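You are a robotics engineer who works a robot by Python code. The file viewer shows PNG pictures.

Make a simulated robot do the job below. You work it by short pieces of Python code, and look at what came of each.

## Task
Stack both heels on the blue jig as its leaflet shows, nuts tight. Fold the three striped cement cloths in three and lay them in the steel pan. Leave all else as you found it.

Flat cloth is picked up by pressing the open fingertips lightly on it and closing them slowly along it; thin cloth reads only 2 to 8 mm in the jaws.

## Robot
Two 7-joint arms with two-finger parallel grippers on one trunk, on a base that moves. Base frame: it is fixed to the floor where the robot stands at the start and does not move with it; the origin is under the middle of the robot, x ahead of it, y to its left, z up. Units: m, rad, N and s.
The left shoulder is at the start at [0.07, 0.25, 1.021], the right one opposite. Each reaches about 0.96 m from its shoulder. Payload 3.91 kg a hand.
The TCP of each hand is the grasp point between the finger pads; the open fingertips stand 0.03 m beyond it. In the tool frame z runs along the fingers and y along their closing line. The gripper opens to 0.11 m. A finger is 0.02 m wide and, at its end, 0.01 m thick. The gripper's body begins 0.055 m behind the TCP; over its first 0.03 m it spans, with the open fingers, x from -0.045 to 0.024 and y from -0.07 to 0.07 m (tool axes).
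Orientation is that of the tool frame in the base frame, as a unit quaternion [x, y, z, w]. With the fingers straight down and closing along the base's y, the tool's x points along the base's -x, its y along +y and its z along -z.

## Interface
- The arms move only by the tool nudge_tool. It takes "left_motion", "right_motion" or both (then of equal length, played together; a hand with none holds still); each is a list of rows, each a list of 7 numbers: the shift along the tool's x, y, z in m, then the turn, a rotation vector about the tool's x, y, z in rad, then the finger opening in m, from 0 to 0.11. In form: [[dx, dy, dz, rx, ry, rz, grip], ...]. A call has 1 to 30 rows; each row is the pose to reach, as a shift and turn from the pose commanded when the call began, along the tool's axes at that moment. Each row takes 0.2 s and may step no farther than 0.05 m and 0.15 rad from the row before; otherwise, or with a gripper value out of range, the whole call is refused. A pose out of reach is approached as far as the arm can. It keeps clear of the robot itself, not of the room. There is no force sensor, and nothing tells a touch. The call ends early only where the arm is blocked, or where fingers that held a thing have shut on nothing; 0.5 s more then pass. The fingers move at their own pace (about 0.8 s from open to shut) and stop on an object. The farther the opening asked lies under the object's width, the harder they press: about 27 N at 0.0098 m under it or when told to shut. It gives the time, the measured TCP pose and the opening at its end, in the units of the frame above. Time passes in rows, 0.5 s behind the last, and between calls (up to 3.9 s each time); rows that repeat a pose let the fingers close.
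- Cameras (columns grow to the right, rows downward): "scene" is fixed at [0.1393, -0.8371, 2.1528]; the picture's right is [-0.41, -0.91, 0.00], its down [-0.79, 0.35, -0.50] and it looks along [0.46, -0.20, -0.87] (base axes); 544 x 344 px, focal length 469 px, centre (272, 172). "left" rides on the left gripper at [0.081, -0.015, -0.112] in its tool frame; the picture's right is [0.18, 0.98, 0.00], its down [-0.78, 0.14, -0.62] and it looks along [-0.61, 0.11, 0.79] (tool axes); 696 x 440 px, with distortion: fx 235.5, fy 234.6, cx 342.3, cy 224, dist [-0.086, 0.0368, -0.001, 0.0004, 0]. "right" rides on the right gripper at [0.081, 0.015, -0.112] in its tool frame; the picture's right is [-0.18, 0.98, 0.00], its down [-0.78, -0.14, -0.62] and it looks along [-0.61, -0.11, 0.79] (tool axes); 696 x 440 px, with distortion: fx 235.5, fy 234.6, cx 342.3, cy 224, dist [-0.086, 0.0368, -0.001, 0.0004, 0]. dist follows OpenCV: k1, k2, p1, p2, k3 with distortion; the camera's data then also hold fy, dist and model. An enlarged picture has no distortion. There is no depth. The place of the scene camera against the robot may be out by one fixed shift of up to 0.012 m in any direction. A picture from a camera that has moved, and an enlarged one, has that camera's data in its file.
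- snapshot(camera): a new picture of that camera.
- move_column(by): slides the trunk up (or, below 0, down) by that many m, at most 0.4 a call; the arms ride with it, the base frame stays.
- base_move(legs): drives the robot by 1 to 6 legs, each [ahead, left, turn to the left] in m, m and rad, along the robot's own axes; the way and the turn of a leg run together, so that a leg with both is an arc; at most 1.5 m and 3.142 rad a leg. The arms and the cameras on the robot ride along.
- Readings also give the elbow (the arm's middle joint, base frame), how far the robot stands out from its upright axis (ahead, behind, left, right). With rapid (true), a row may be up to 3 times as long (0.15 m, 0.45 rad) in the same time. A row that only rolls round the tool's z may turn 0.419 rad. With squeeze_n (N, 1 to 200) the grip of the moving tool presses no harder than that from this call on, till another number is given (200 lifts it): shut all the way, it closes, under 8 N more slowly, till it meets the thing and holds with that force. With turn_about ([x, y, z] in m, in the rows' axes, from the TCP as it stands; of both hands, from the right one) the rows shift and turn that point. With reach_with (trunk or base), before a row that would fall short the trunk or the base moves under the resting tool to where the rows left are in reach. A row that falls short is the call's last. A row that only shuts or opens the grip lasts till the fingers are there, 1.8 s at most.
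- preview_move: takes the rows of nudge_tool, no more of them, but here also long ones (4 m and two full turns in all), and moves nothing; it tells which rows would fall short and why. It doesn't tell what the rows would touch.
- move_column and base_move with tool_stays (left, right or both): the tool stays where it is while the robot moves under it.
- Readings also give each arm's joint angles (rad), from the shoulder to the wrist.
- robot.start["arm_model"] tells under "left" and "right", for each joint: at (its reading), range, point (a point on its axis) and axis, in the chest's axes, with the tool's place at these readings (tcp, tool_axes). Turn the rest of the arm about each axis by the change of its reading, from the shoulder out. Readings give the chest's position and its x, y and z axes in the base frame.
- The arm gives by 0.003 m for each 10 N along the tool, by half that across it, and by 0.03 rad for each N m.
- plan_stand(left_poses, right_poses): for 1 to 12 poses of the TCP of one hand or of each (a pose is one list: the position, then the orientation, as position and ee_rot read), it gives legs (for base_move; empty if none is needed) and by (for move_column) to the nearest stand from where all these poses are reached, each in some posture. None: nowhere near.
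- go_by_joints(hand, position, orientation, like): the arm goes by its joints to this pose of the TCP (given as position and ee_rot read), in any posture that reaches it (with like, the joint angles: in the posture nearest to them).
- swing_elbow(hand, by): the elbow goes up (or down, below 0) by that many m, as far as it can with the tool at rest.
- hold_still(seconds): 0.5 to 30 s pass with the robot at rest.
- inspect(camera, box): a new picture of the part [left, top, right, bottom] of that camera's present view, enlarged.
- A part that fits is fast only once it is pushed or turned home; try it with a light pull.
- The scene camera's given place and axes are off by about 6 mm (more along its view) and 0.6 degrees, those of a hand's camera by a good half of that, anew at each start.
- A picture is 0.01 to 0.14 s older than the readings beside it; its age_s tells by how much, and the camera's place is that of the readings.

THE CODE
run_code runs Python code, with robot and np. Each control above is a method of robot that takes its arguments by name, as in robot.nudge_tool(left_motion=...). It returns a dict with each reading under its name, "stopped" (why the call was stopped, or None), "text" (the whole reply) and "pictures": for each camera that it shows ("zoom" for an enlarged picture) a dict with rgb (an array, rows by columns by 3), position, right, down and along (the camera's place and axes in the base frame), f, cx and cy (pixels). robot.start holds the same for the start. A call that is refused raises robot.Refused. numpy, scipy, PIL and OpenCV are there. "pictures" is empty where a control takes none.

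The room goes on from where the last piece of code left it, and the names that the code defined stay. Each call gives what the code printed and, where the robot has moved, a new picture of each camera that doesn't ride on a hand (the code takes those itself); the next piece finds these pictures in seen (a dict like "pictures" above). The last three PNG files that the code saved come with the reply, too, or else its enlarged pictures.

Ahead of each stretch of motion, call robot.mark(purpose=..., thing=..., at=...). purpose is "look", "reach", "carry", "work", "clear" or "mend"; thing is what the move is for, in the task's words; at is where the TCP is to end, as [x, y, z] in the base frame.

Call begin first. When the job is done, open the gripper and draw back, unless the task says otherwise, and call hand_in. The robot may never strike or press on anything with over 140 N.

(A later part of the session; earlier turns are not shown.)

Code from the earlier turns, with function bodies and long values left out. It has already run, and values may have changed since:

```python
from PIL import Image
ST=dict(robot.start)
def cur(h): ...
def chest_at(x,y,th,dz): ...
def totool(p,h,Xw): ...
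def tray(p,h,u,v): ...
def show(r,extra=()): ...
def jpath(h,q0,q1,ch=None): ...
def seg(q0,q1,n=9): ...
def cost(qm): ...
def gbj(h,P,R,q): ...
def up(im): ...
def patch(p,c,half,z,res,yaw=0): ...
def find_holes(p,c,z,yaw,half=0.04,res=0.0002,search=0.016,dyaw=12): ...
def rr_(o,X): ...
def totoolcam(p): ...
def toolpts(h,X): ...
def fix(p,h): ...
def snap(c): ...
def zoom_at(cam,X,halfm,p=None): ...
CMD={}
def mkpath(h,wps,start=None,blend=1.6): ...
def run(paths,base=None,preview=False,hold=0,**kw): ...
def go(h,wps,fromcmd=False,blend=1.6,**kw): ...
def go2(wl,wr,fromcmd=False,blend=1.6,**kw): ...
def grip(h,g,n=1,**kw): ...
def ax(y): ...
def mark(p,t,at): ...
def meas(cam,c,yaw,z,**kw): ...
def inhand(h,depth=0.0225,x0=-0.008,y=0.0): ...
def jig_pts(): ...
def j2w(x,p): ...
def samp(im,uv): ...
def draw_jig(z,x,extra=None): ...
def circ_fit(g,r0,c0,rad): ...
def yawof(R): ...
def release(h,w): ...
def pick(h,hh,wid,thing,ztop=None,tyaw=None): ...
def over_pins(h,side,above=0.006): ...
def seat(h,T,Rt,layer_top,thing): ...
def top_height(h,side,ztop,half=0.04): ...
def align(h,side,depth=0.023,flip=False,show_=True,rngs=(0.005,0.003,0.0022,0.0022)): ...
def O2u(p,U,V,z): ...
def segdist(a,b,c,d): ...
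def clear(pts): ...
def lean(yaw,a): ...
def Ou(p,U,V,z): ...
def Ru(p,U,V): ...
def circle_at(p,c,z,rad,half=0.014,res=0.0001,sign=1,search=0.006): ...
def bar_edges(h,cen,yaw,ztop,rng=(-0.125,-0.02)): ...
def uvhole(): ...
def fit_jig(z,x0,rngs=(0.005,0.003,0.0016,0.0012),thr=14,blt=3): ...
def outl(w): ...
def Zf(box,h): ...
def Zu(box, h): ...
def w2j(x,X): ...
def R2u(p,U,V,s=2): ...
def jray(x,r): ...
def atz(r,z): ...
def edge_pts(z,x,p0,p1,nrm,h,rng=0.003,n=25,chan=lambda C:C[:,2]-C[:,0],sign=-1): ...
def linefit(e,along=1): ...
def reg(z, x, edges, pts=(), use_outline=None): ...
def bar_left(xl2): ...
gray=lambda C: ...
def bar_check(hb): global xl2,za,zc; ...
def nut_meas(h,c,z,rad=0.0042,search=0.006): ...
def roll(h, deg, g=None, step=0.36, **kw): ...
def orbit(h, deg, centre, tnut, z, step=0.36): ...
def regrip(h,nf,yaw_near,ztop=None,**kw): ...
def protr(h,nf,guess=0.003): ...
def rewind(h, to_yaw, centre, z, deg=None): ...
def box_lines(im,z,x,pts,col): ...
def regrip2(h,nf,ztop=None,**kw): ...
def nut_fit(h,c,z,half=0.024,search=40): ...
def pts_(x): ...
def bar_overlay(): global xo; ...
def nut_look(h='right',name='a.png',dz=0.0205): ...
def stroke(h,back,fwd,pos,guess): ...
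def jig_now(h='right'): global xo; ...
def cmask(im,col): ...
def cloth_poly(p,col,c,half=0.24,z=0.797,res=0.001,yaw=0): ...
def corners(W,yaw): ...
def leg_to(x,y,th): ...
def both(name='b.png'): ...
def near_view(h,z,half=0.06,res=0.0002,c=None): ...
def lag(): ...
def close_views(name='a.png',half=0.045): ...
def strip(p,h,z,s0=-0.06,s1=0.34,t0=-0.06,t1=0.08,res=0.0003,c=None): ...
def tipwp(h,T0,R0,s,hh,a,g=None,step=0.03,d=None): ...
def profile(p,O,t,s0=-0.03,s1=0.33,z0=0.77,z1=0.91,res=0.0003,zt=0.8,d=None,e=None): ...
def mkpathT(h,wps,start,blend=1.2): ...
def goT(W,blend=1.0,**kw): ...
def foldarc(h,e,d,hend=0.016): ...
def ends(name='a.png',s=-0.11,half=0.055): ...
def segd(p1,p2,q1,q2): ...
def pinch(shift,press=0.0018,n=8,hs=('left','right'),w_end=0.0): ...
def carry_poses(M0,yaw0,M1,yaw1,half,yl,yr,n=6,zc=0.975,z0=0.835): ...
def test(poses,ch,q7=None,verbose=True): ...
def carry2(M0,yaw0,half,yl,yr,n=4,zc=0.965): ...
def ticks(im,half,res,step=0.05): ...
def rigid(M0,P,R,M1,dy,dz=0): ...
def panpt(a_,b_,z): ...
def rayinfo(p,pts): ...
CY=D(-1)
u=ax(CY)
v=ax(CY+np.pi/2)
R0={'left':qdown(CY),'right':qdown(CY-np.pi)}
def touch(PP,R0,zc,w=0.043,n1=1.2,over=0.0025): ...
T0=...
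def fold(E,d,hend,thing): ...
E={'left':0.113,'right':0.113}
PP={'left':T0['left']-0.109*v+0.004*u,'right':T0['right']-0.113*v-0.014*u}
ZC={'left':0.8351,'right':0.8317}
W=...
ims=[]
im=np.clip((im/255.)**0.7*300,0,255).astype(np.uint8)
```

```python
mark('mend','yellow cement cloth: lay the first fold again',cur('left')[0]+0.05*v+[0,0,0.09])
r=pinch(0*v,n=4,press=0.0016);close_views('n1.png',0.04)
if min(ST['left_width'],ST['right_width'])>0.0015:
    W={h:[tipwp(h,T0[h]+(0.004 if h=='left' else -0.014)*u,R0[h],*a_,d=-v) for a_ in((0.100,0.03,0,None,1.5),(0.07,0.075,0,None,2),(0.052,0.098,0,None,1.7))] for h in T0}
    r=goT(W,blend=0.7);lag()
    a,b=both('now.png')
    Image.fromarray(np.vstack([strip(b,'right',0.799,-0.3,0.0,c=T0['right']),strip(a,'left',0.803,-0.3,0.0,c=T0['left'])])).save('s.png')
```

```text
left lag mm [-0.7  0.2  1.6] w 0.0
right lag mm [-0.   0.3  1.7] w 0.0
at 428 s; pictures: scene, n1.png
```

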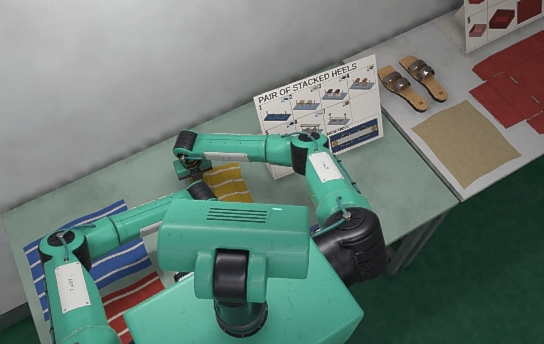

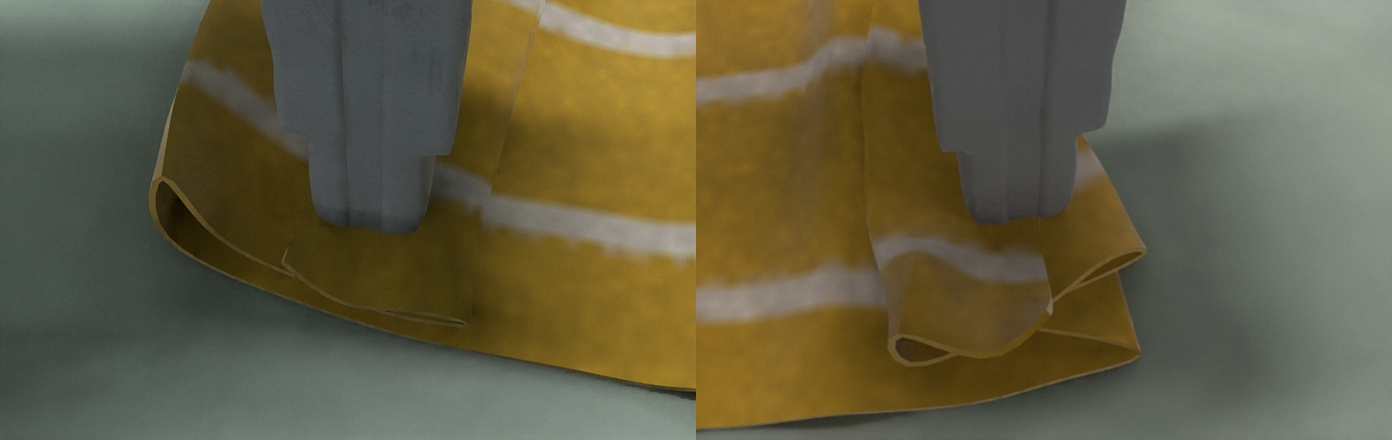

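```python
a,b=both('n0.png');s0=np.vstack([strip(b,'right',0.799,-0.3,0.0,t1=0.05,t0=-0.05,c=T0['right']),strip(a,'left',0.803,-0.3,0.0,t1=0.05,t0=-0.05,c=T0['left'])])
W={h:[(CMD[h][0]+[0,0,0.0006],None,None,0.5),(CMD[h][0]+0.04*v+[0,0,0.0006],None,None,3.5)] for h in T0}
mark('mend','yellow cement cloth: open the fold',W['left'][-1][0])
r=goT(W,blend=0.5);lag()
a,b=both('now.png');s1=np.vstack([strip(b,'right',0.799,-0.3,0.0,t1=0.05,t0=-0.05,c=T0['right']),strip(a,'left',0.803,-0.3,0.0,t1=0.05,t0=-0.05,c=T0['left'])])
Image.fromarray(np.vstack([s0,s1])).save('s.png')
print({k:v_ for k,v_ in robot.start.items() if k not in('pictures','arm_model','text')});print(robot.start['text'][:1500])
```

```text
left lag mm [-0.7  0.6  1. ] w 0.0
right lag mm [ 0.3 -0.8  1.3] w 0.0
{'stopped': None, 'time_s': 0.0, 'left_position': [0.4921, -0.0831, 0.9708], 'left_ee_rot': [0.001, 1.0, 0.004, 0.002], 'left_width': 0.11, 'left_joint angles': [1.696, 0.115, -1.342, 1.649, -1.429, 1.808, -1.578], 'left_elbow': [0.466, 0.277, 1.076], 'right_position': [0.078, -0.5639, 0.9108], 'right_ee_rot': [0.003, 1.0, 0.002, -0.003], 'right_width': 0.11, 'right_joint angles': [1.806, 0.403, 1.299, 2.384, 1.292, 1.531, 0.337], 'right_elbow': [0.419, -0.424, 1.1099], 'trunk travel left (down, up)': [-0.456, 0.484], 'robot x, y, heading': [0.0003, -0.0023, 0.003], 'stands out': [0.55, 0.29, 0.34, 0.64], 'chest position': [0.0033, -0.0016, 1.0205], 'chest axes': [[1.0, 0.0, -0.0035], [0.0, 1.0, 0.0016], [0.0035, -0.0016, 1.0]]}
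time_s: 0.0
left_position: [0.4921, -0.0831, 0.9708]
left_ee_rot: [0.001, 1.0, 0.004, 0.002]
left_width: 0.11
left_joint angles: [1.696, 0.115, -1.342, 1.649, -1.429, 1.808, -1.578]
left_elbow: [0.466, 0.277, 1.076]
right_position: [0.078, -0.5639, 0.9108]
right_ee_rot: [0.003, 1.0, 0.002, -0.003]
right_width: 0.11
right_joint angles: [1.806, 0.403, 1.299, 2.384, 1.292, 1.531, 0.337]
right_elbow: [0.419, -0.424, 1.1099]
trunk travel left (down, up): [-0.456, 0.484]
robot x, y, heading: [0.0003, -0.0023, 0.003]
stands out: [0.55, 0.29, 0.34, 0.64]
chest position: [0.0033, -0.0016, 1.0205]
chest axes: [[1.0, 0.0, -0.0035], [0.0, 1.0, 0.0016], [0.0035, -0.0016, 1.0]]
at 430 s; pictures: scene, n0.png, now.png, s.png
```

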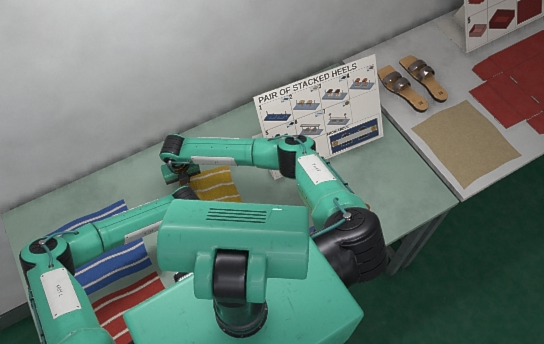

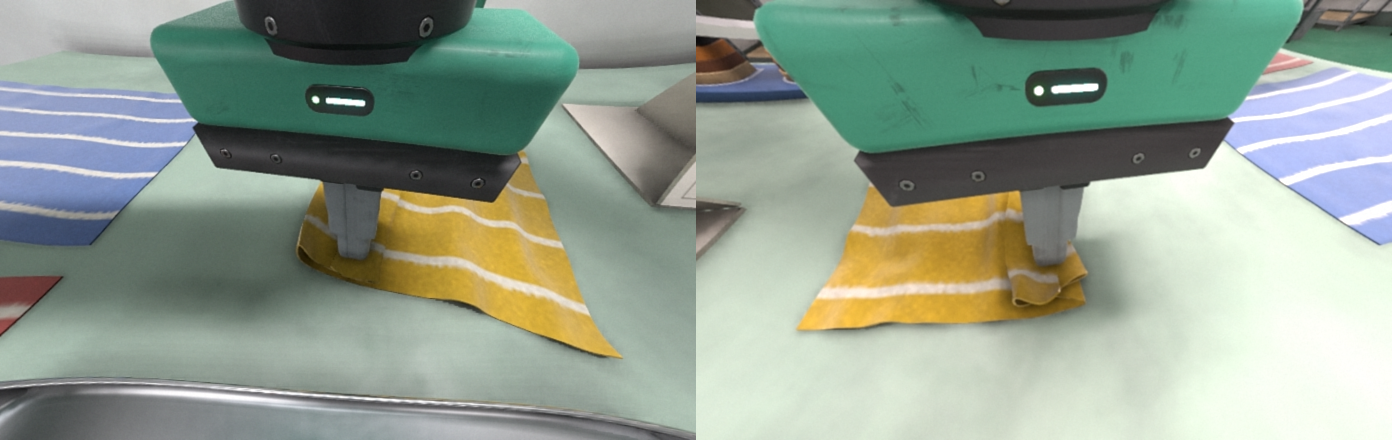

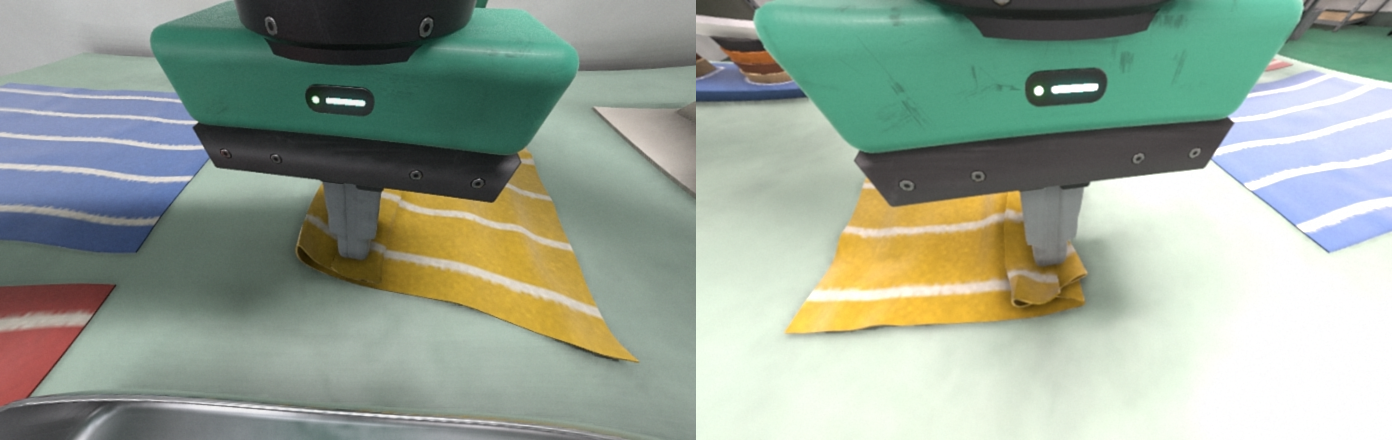

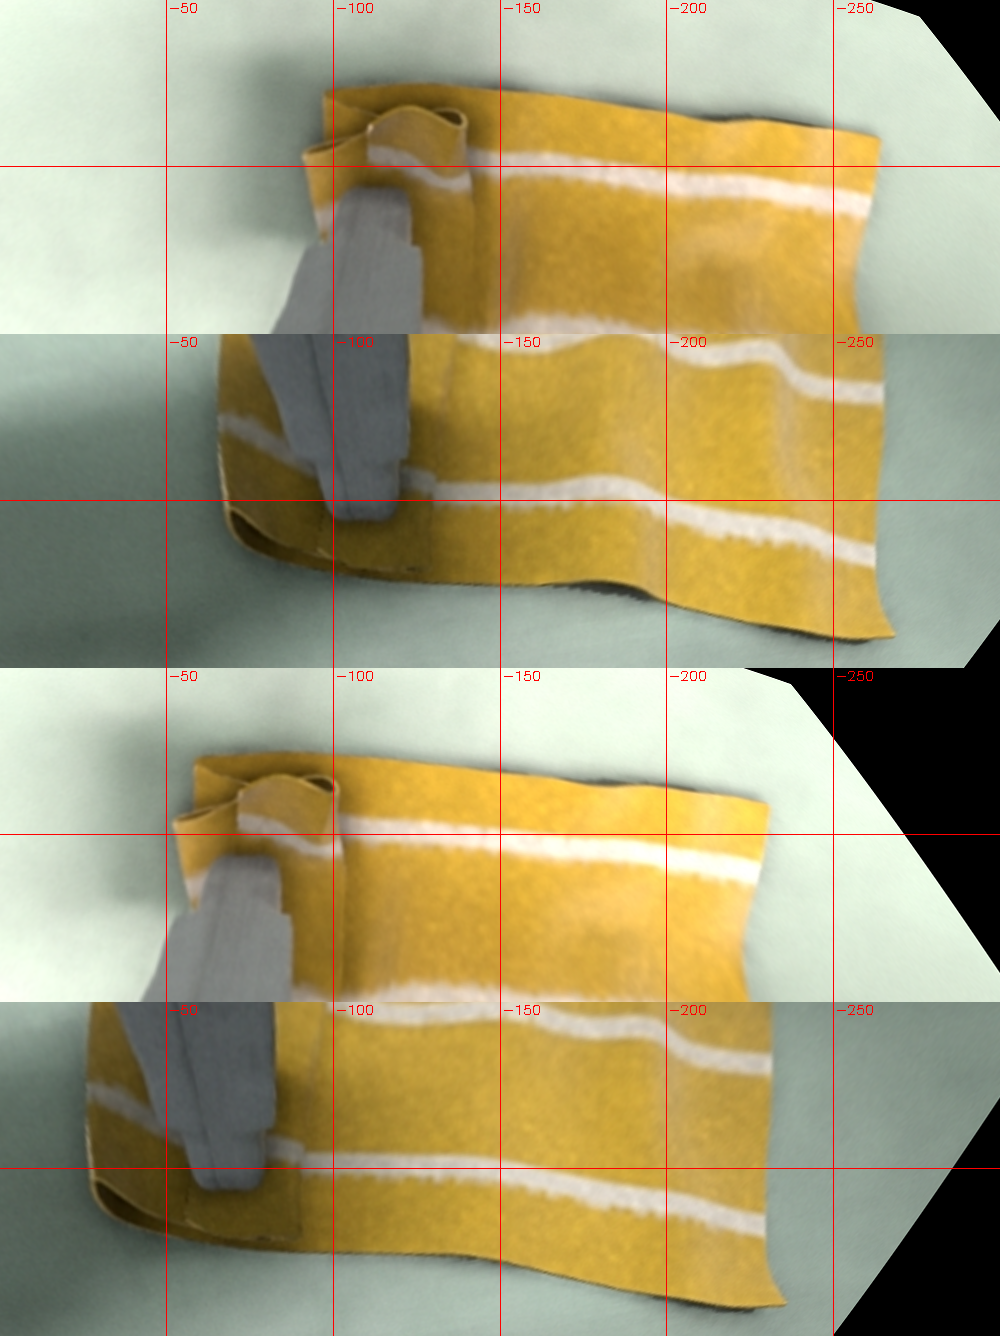

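```python
T0l=np.r_[T0['left'][:2],0];T0r=np.r_[T0['right'][:2],0]
A_l=T0l+0.148*u-0.085*v;A_r=T0r-0.041*u-0.215*v
Pl=np.r_[CMD['left'][0][:2],0];Pr=np.r_[CMD['right'][0][:2],0]
W={'right':[(Pr+[0,0,0.85],None,None,1),(Pr-0.05*v+[0,0,0.868],None,None,1.3),(A_r+[0,0,0.855],None,None,2.5),(A_r+[0,0,0.836],None,None,1.5),(A_r+[0,0,0.8255],None,None,2.5)],
   'left':[(Pl+[0,0,0.855],None,None,1.3),(Pl+0.03*u+0.01*v+[0,0,0.872],None,None,1.3),(A_l+[0,0,0.862],None,None,3.2),(A_l+[0,0,0.843],None,None,1.2),(A_l+[0,0,0.8335],None,None,1.8)]}
pv=goT(W,preview=True);print(pv)
if 'every row' in pv:
    mark('mend','yellow cement cloth: open the fold',W['left'][-1][0])
    r=goT(W,blend=0.7);lag();show(r)
    a,b=both('now.png');close_views('a.png',0.05)
```

```text
every row is in reach
left lag mm [-0.7 -1.1  1.8] w 0.0
right lag mm [ 0.1 -0.5  2. ] w 0.0
t 432.1 stopped None
left [ 0.8927 -0.8808  0.8353] ypr [-1.4 -0.  -0.1] w 0.0 q [ 1.16 -0.07 -1.78  0.91 -1.8   1.18 -2.24] elb [ 0.67 -0.62  1.17]
right [ 0.8914 -1.0147  0.8275] ypr [179.   -0.2   0. ] w 0.0 q [ 0.91  0.61 -1.36  1.41 -2.08  1.31  0.96] elb [ 0.67 -1.29  1.13]
base [0.2643, -0.8804, 0.137] chest [0.2716, -0.8776, 1.3314]
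at 432 s; pictures: scene, now.png, a.png
```

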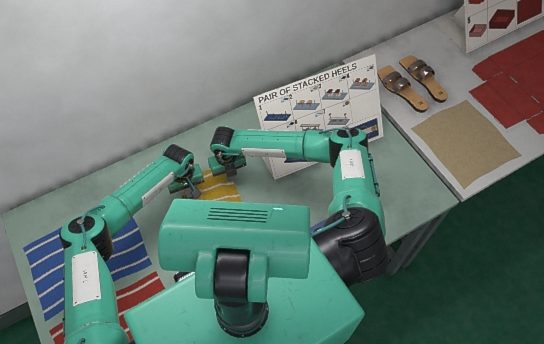

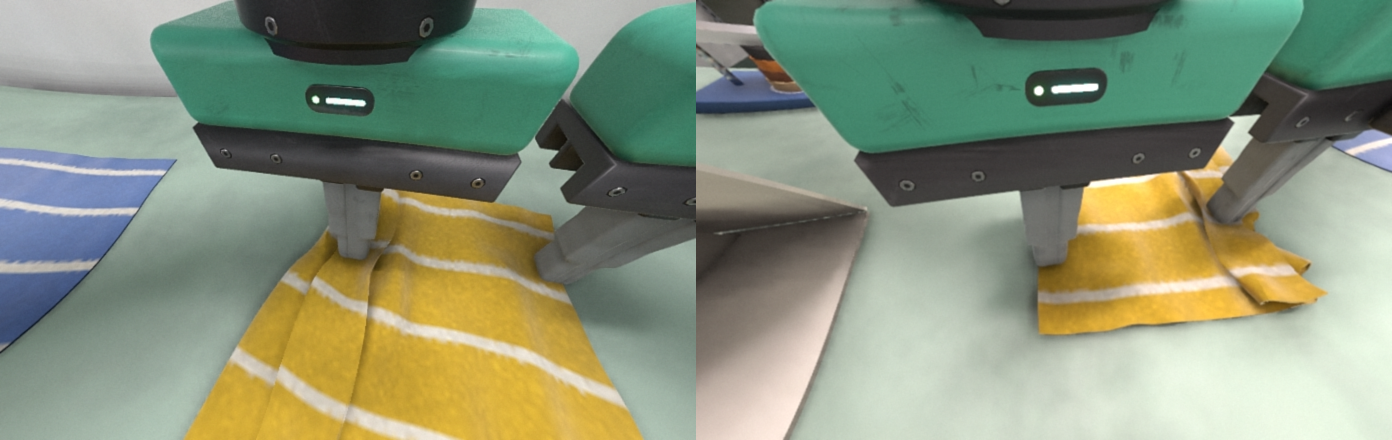

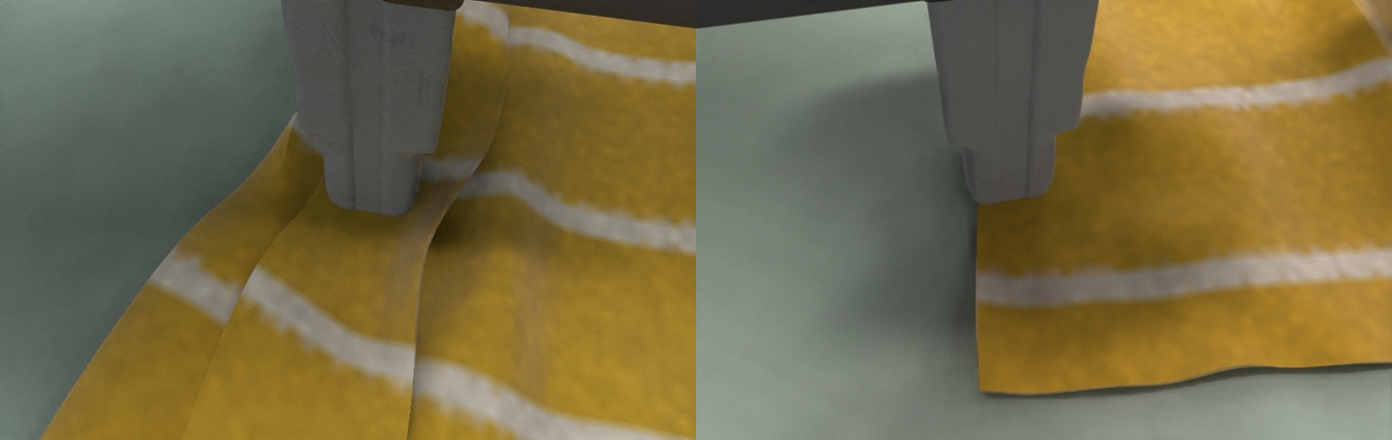

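```python
Pl=np.r_[CMD['left'][0][:2],0];Pr=np.r_[CMD['right'][0][:2],0]
W={'left':[(Pl+0.06*v+[0,0,0.8322],None,None,4)],'right':[(Pr-0.018*v+[0,0,0.8248],None,None,4)]}
mark('mend','yellow cement cloth: open the fold',Pl+0.13*v+[0,0,0.831])
r=goT(W,blend=0.5);lag();a,b=both('n1.png')
ok=cmask(zoom_at('right',cur('right')[0]+0.025*v+[0,0,-0.03],0.008)['rgb'],'yellow').mean();print(ok)
if ok>0.5:
    W={'left':[(Pl+0.128*v+[0,0,0.8308],None,None,5)],'right':[(Pr-0.042*v+[0,0,0.8246],None,None,5)]}
    r=goT(W,blend=0.5);lag()
a,b=both('now.png');Cc=T0l+0.095*u-0.11*v
Image.fromarray(np.hstack([ticks(patch(a,Cc,0.2,0.803,0.00058,CY)[0],0.2,0.00058),ticks(patch(b,Cc,0.2,0.798,0.00058,CY)[0],0.2,0.00058)])).save('s.png')
```

```text
left lag mm [-0.2 -2.1  2. ] w 0.0
right lag mm [0.2 1.6 2.3] w 0.0
0.6502528214350874
left lag mm [-0.2 -1.6  2.1] w 0.0
right lag mm [-0.3  0.2  2.4] w 0.0
at 436 s; pictures: scene, n1.png, now.png, s.png
```

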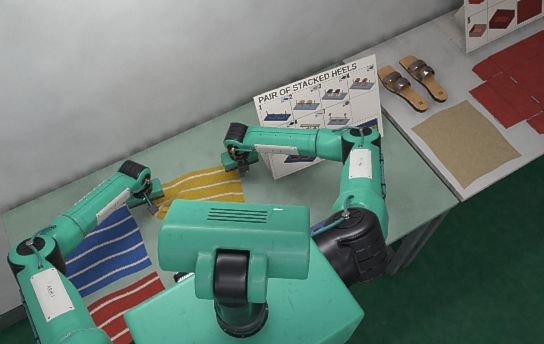

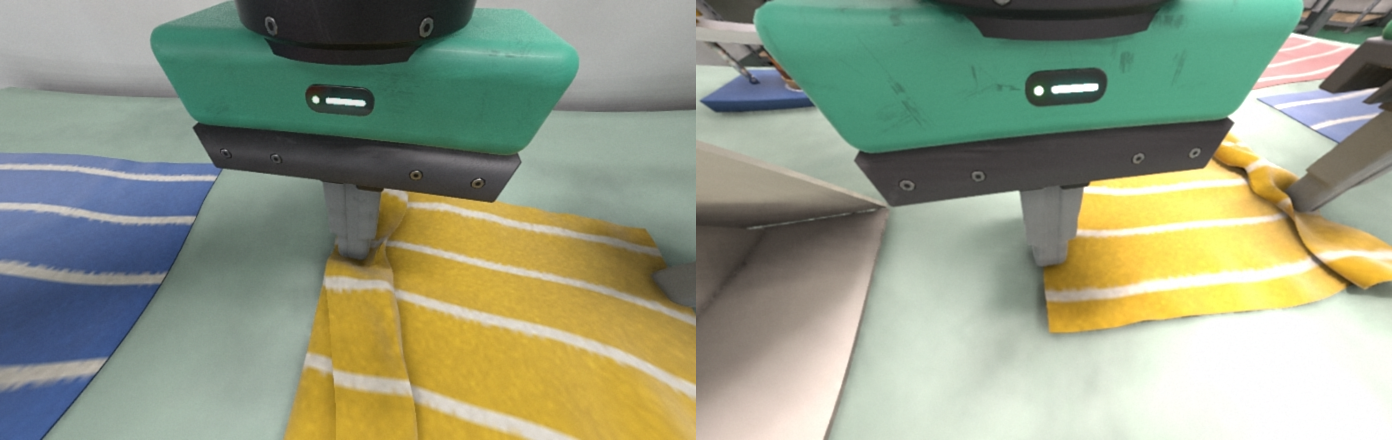

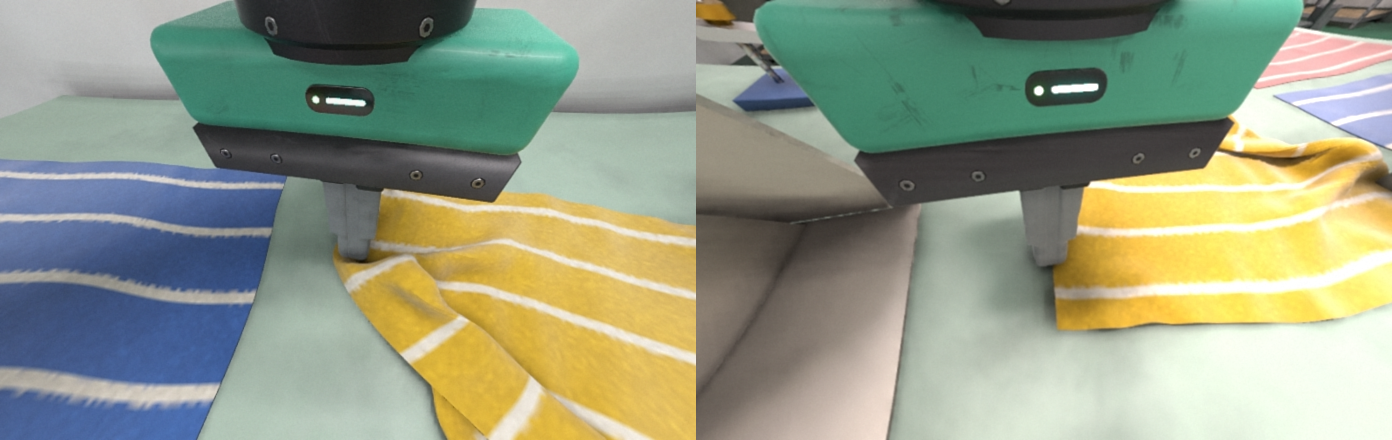

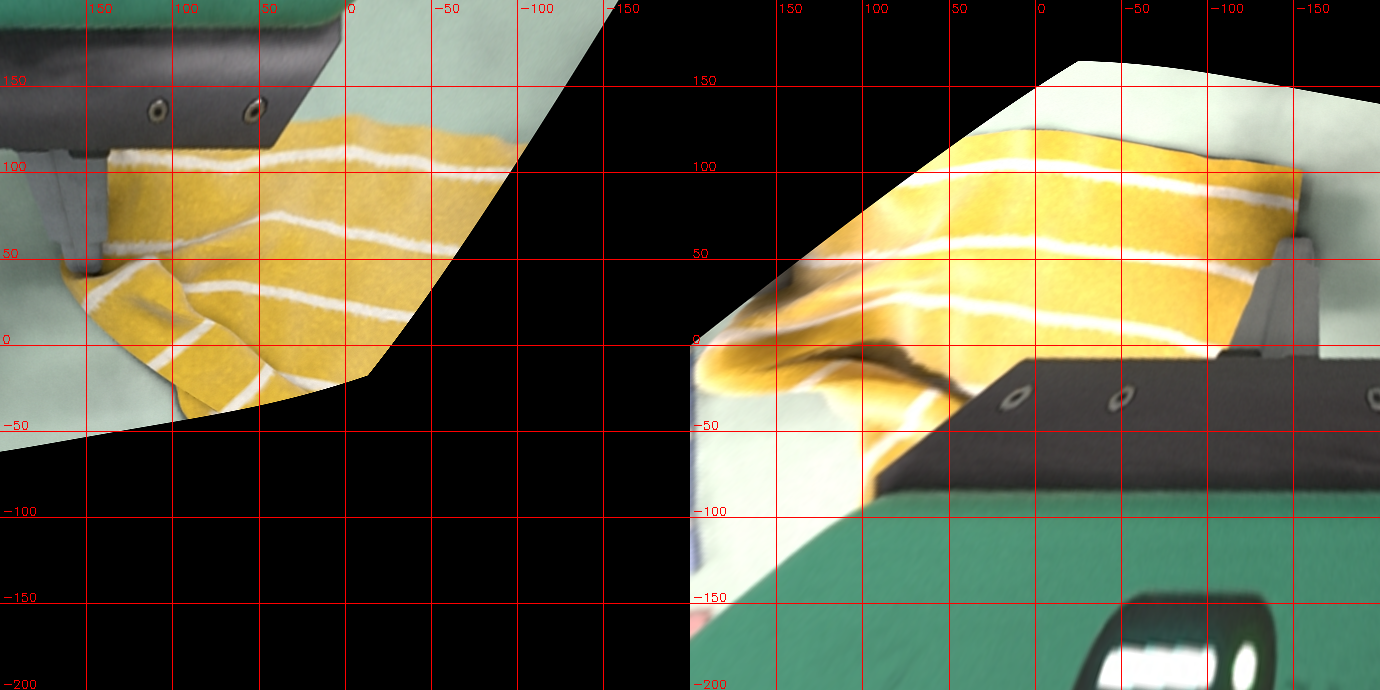

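```python
Pl=np.r_[CMD['left'][0][:2],0];Pr=np.r_[CMD['right'][0][:2],0]
W={'left':[(Pl-0.002*v+[0,0,0.85],None,None,1),(Pl-0.01*u-0.01*v+[0,0,0.89],None,None,1.3),(Cc+0.07*v-0.07*u+[0,0,0.905],None,None,3.4)],
   'right':[(Pr+0.002*v+[0,0,0.845],None,None,1),(Pr-0.02*u+0.005*v+[0,0,0.88],None,None,1.3),(Cc-0.135*v-0.09*u+[0,0,0.885],None,None,3.4)]}
mark('mend','yellow cement cloth: open the fold',W['left'][-1][0])
r=goT(W,blend=0.8);lag()
a,b=both('now.png')
Image.fromarray(np.hstack([ticks(patch(a,Cc,0.2,0.805,0.00058,CY)[0],0.2,0.00058),ticks(patch(b,Cc,0.2,0.800,0.00058,CY)[0],0.2,0.00058)])).save('s.png')
```

```text
left lag mm [ 0.1  0.  -0.7] w 0.0
right lag mm [0.3 0.2 0.4] w 0.0
at 438 s; pictures: scene, now.png, s.png
```

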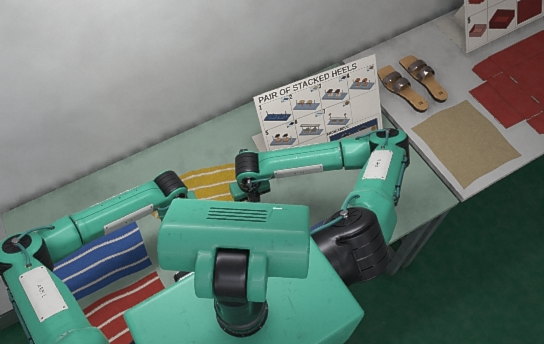

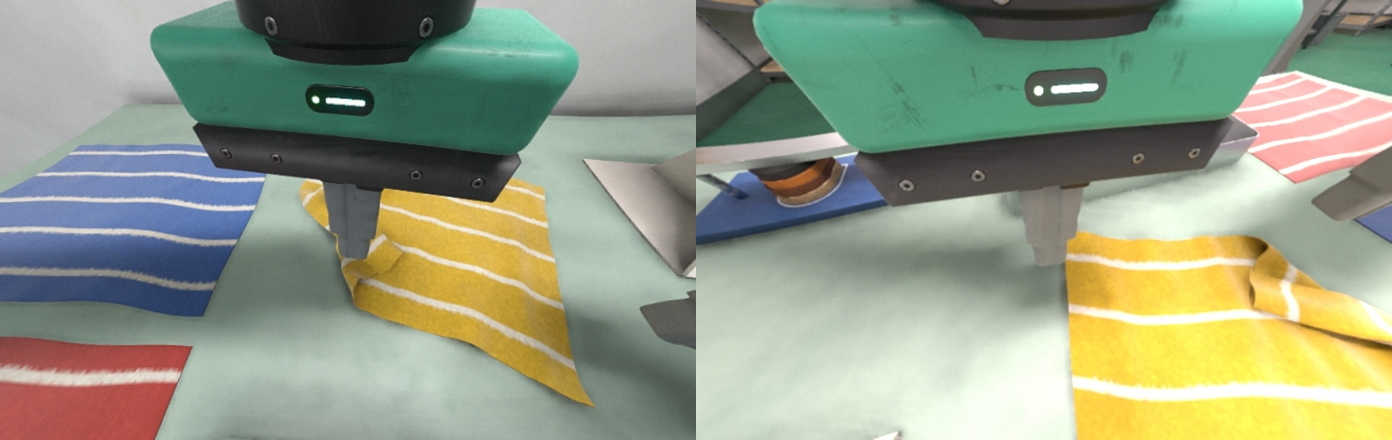

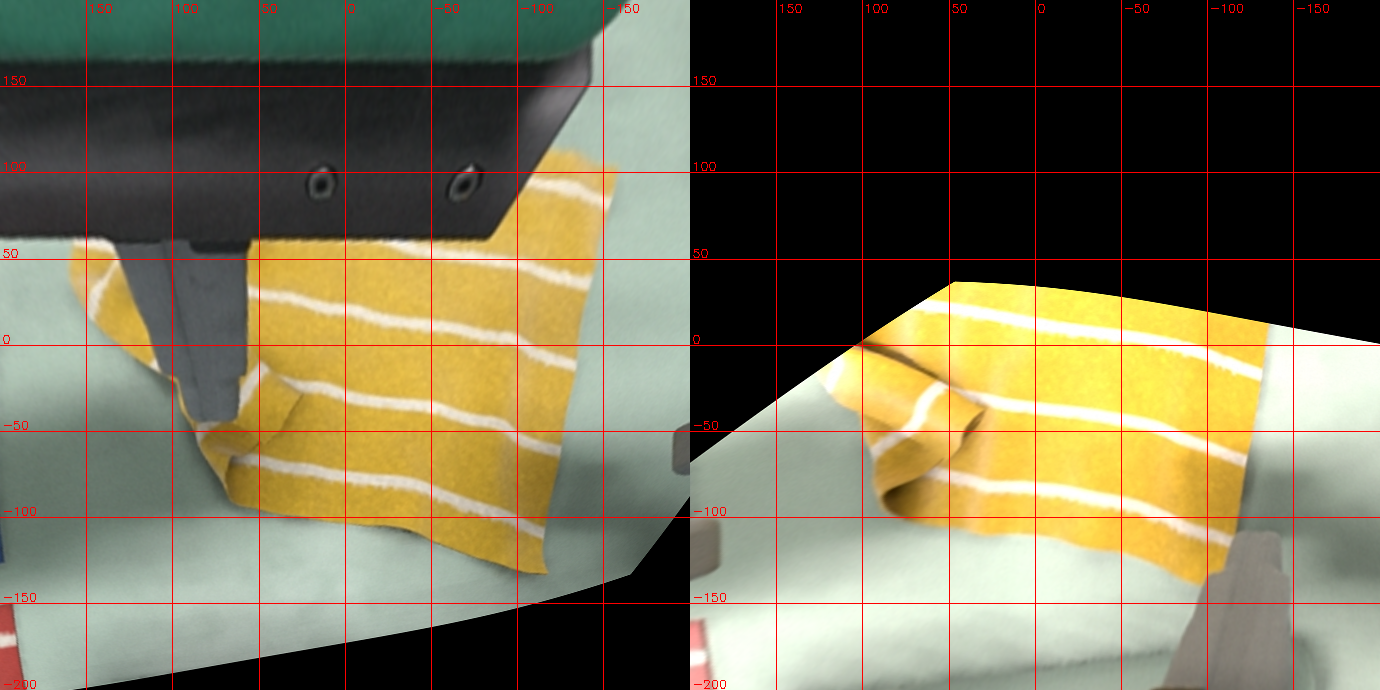

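```python
c2=Cc+0.055*v-0.045*u
ims=[]
for h,z in(('left',0.812),('right',0.808)):
    zz=zoom_at(h,np.r_[c2[:2],z],0.05);ims.append(ticks(patch(zz,c2,0.05,z,0.00015,CY)[0],0.05,0.00015,0.01))
im=np.hstack(ims);Image.fromarray(im).save('s.png')
```

```text
at 438 s; pictures: s.png
```

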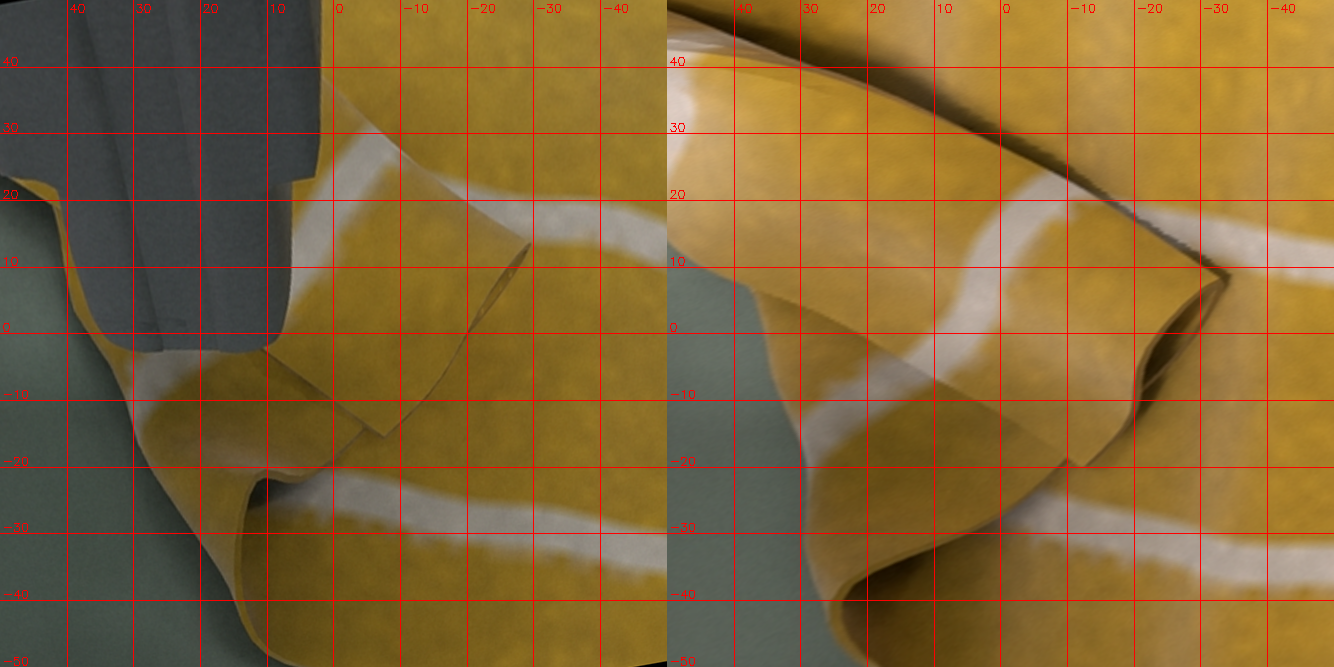

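```python
A_l=c2-0.005*v+0.002*u;A_r=Cc-0.107*v-0.114*u
W={'left':[(A_l+[0,0,0.865],None,None,1.7),(A_l+[0,0,0.843],None,None,1.3),(A_l+[0,0,0.833],None,None,1.8)],'right':[(A_r+[0,0,0.858],None,None,1.7),(A_r+[0,0,0.838],None,None,1.3),(A_r+[0,0,0.8268],None,None,1.8)]}
mark('mend','yellow cement cloth: open the fold',W['left'][-1][0])
r=goT(W,blend=0.6);lag();close_views('n1.png',0.05)
L={h:cur(h)[0][2]-CMD[h][0][2] for h in W}
if min(L.values())>0.001:
    E_l=Cc+0.150*v-0.070*u;E_r=Cc-0.147*v-0.121*u
    W={'left':[((A_l+E_l)/2+[0,0,0.832],None,None,3.5),(E_l+[0,0,0.8312],None,None,4),(E_l+[0,0,0.8312],None,None,0.7)],'right':[(E_r+[0,0,0.8266],None,None,7.5),(E_r+[0,0,0.8266],None,None,0.7)]}
    r=goT(W,blend=0.6);lag()
    a,b=both('now.png')
    Image.fromarray(np.hstack([ticks(patch(a,Cc,0.2,0.803,0.00058,CY)[0],0.2,0.00058),ticks(patch(b,Cc,0.2,0.799,0.00058,CY)[0],0.2,0.00058)])).save('s.png')
```

```text
left lag mm [-0.5 -0.   1.7] w 0.0
right lag mm [0.6 0.  2.4] w 0.0
left lag mm [ 0.4 -1.6  2.7] w 0.0
right lag mm [-0.3  0.7  1.2] w 0.0
at 441 s; pictures: scene, n1.png, now.png, s.png
```

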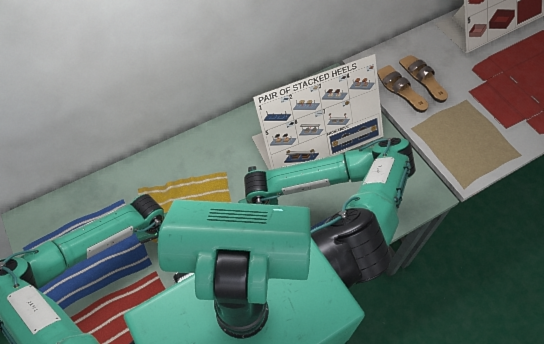

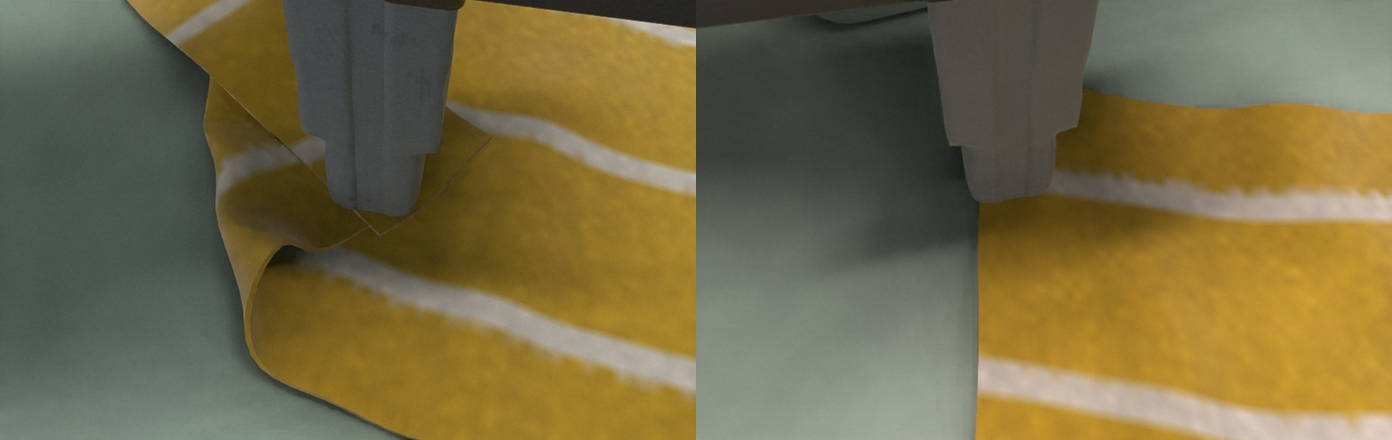

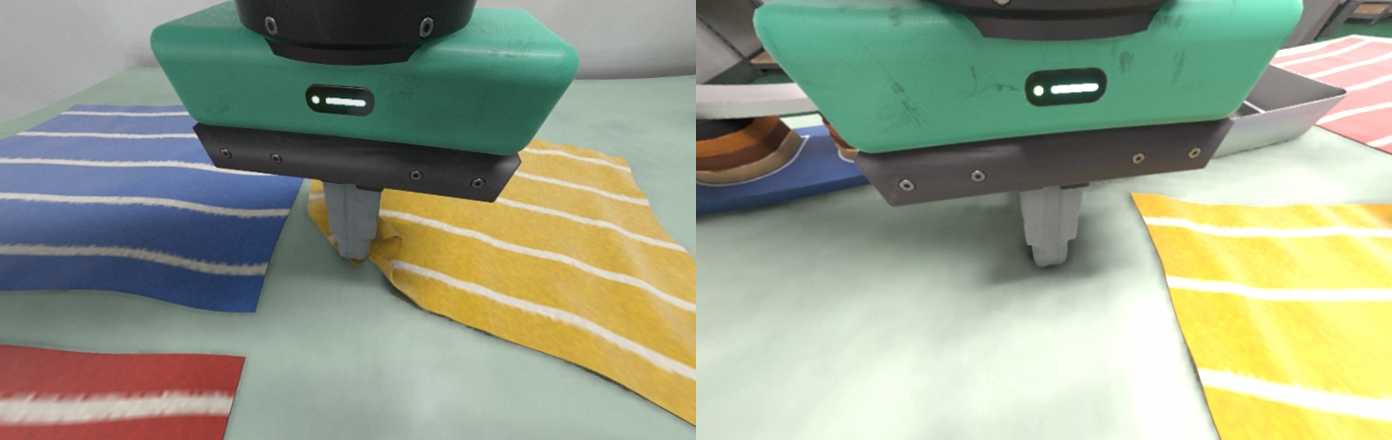

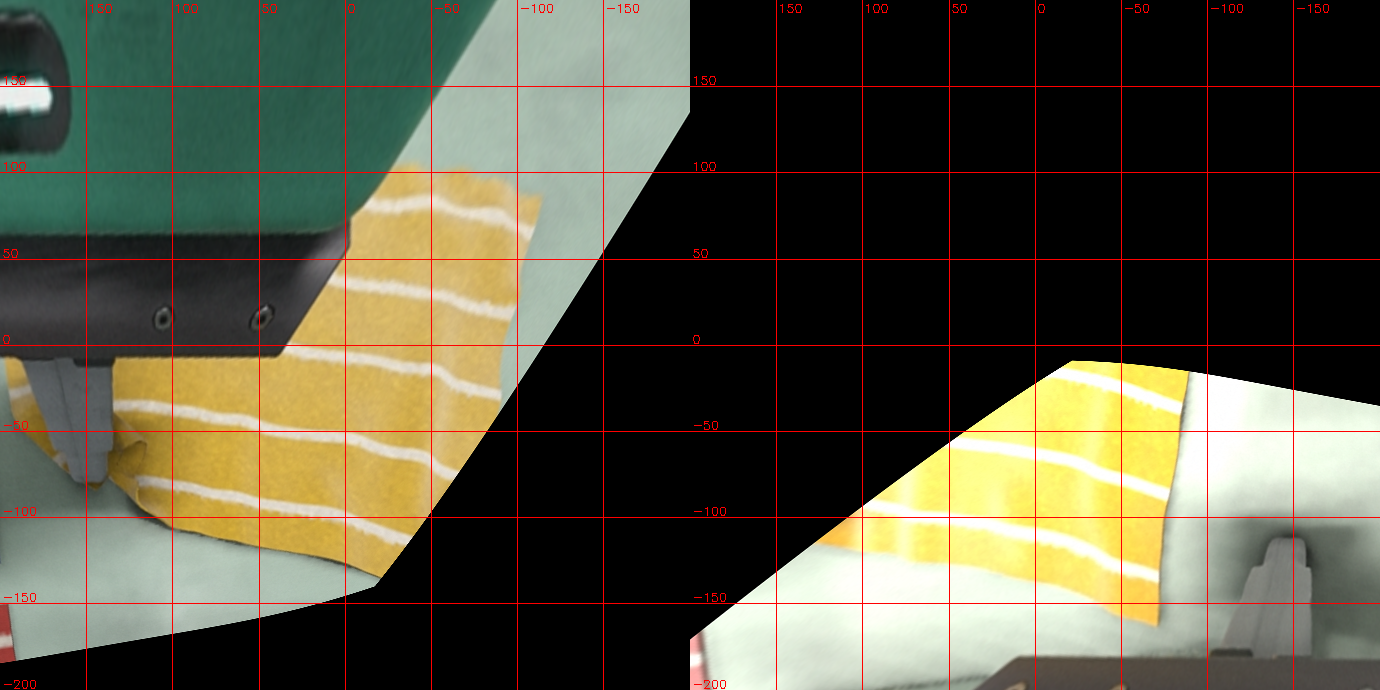

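```python
A_r=Cc-0.050*v-0.132*u;Pr=np.r_[CMD['right'][0][:2],0];Pl=np.r_[CMD['left'][0][:2],0]
W={'right':[(Pr+[0,0,0.845],None,None,1),(A_r+[0,0,0.85],None,None,2.4),(A_r+[0,0,0.836],None,None,1),(A_r+[0,0,0.8257],None,None,1.6)],'left':[(Pl+[0,0,0.8312],None,None,4),(Pl+[0,0,0.8319],None,None,2)]}
mark('mend','yellow cement cloth: pull the wrinkles out',Cc-0.135*v-0.126*u+[0,0,0.828])
r=goT(W,blend=0.6);lag()
E_r=Cc-0.135*v-0.126*u
W={'right':[(E_r+[0,0,0.8257],None,None,6),(E_r+[0,0,0.8257],None,None,0.7)]}
r=goT(W,blend=0.6);lag()
a,b=both('now.png');close_views('a.png',0.06)
Image.fromarray(np.hstack([ticks(patch(a,Cc,0.2,0.803,0.00058,CY)[0],0.2,0.00058),ticks(patch(b,Cc,0.2,0.799,0.00058,CY)[0],0.2,0.00058)])).save('s.png')
```

```text
left lag mm [ 0.1 -0.7  2.1] w 0.0
right lag mm [-0.   0.5  4.4] w 0.0
left lag mm [-0.2 -0.9  1.1] w 0.0
right lag mm [0.1 2.4 3.7] w 0.0
at 445 s; pictures: scene, now.png, a.png, s.png
```

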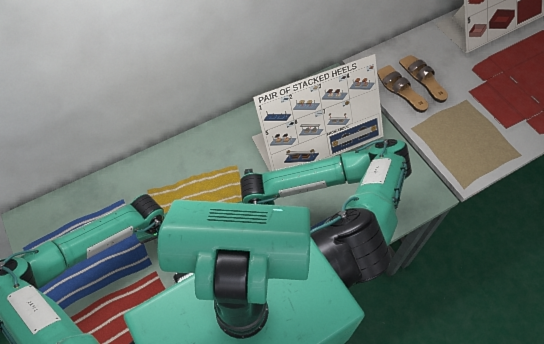

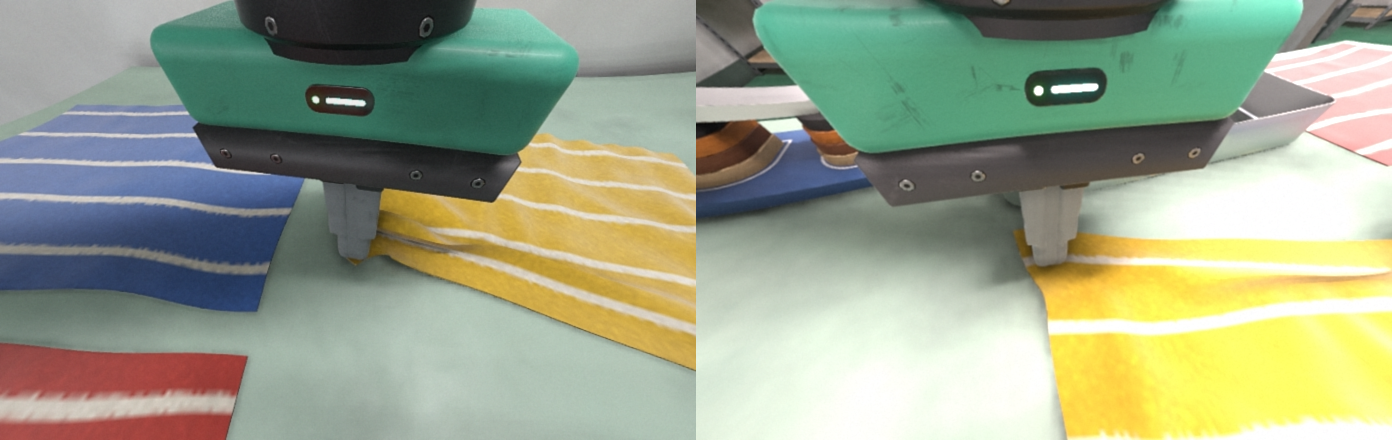

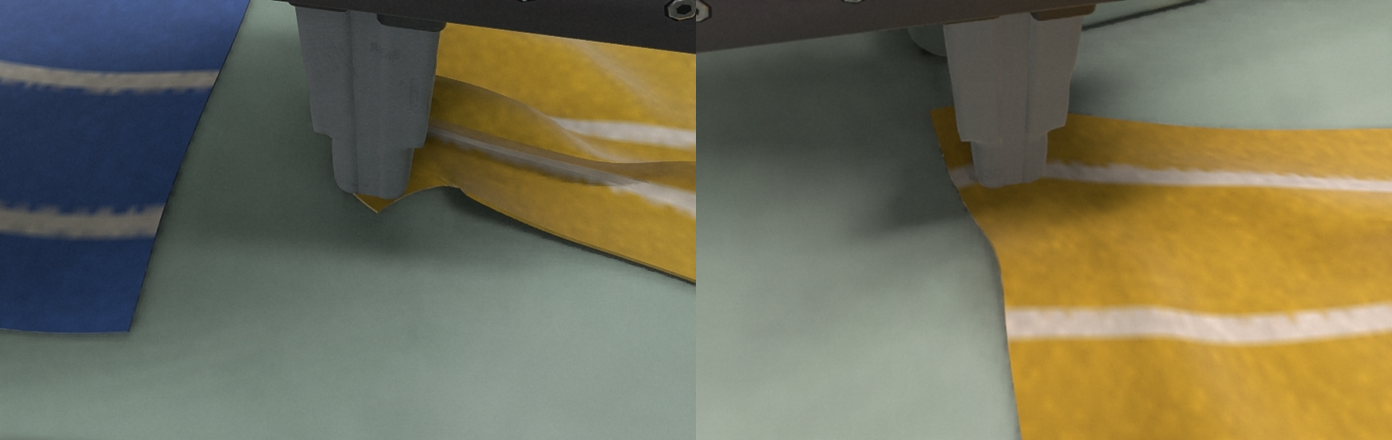

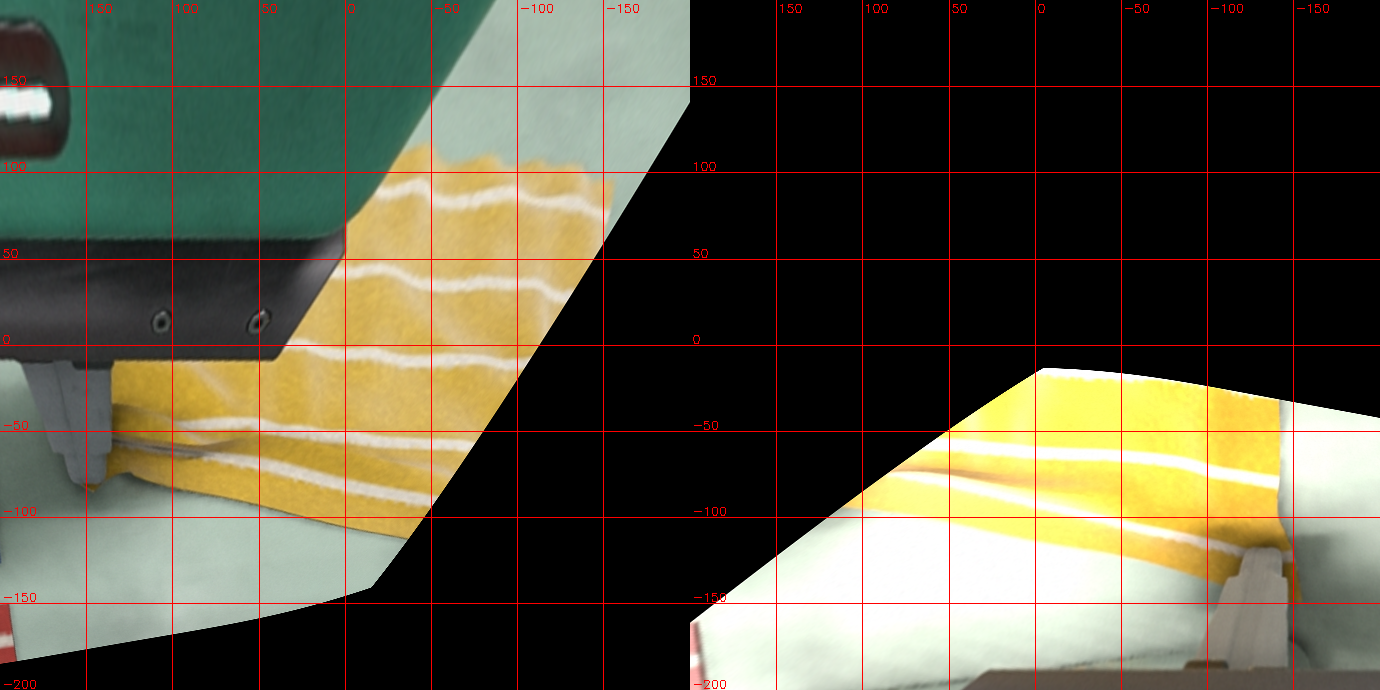

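```python
Pl=np.r_[CMD['left'][0][:2],0];Pr=np.r_[CMD['right'][0][:2],0]
W={'left':[(Pl+[0,0,0.848],None,None,1),(Pl-0.02*v+[0,0,0.885],None,0.02,1.3),(Cc+0.06*v-0.07*u+[0,0,0.915],None,0.043,2)],
   'right':[(Pr+[0,0,0.845],None,None,1),(Pr+0.04*u+0.005*v+[0,0,0.885],None,0.02,1.5),(Cc-0.02*v+0.10*u+[0,0,0.915],None,0.043,5.3)]}
pv=goT(W,preview=True);print(pv)
mark('reach','yellow cement cloth',W['left'][-1][0])
r=goT(W,blend=0.8);lag()
a,b=both('now.png')
Image.fromarray(np.hstack([ticks(patch(a,Cc,0.2,0.803,0.00058,CY)[0],0.2,0.00058),ticks(patch(b,Cc,0.2,0.799,0.00058,CY)[0],0.2,0.00058)])).save('s.png')
```

```text
every row is in reach
left lag mm [-0.3  0.5 -0.7] w 0.0429
right lag mm [-0.  -0.5  0.5] w 0.0441
at 448 s; pictures: scene, now.png, s.png
```

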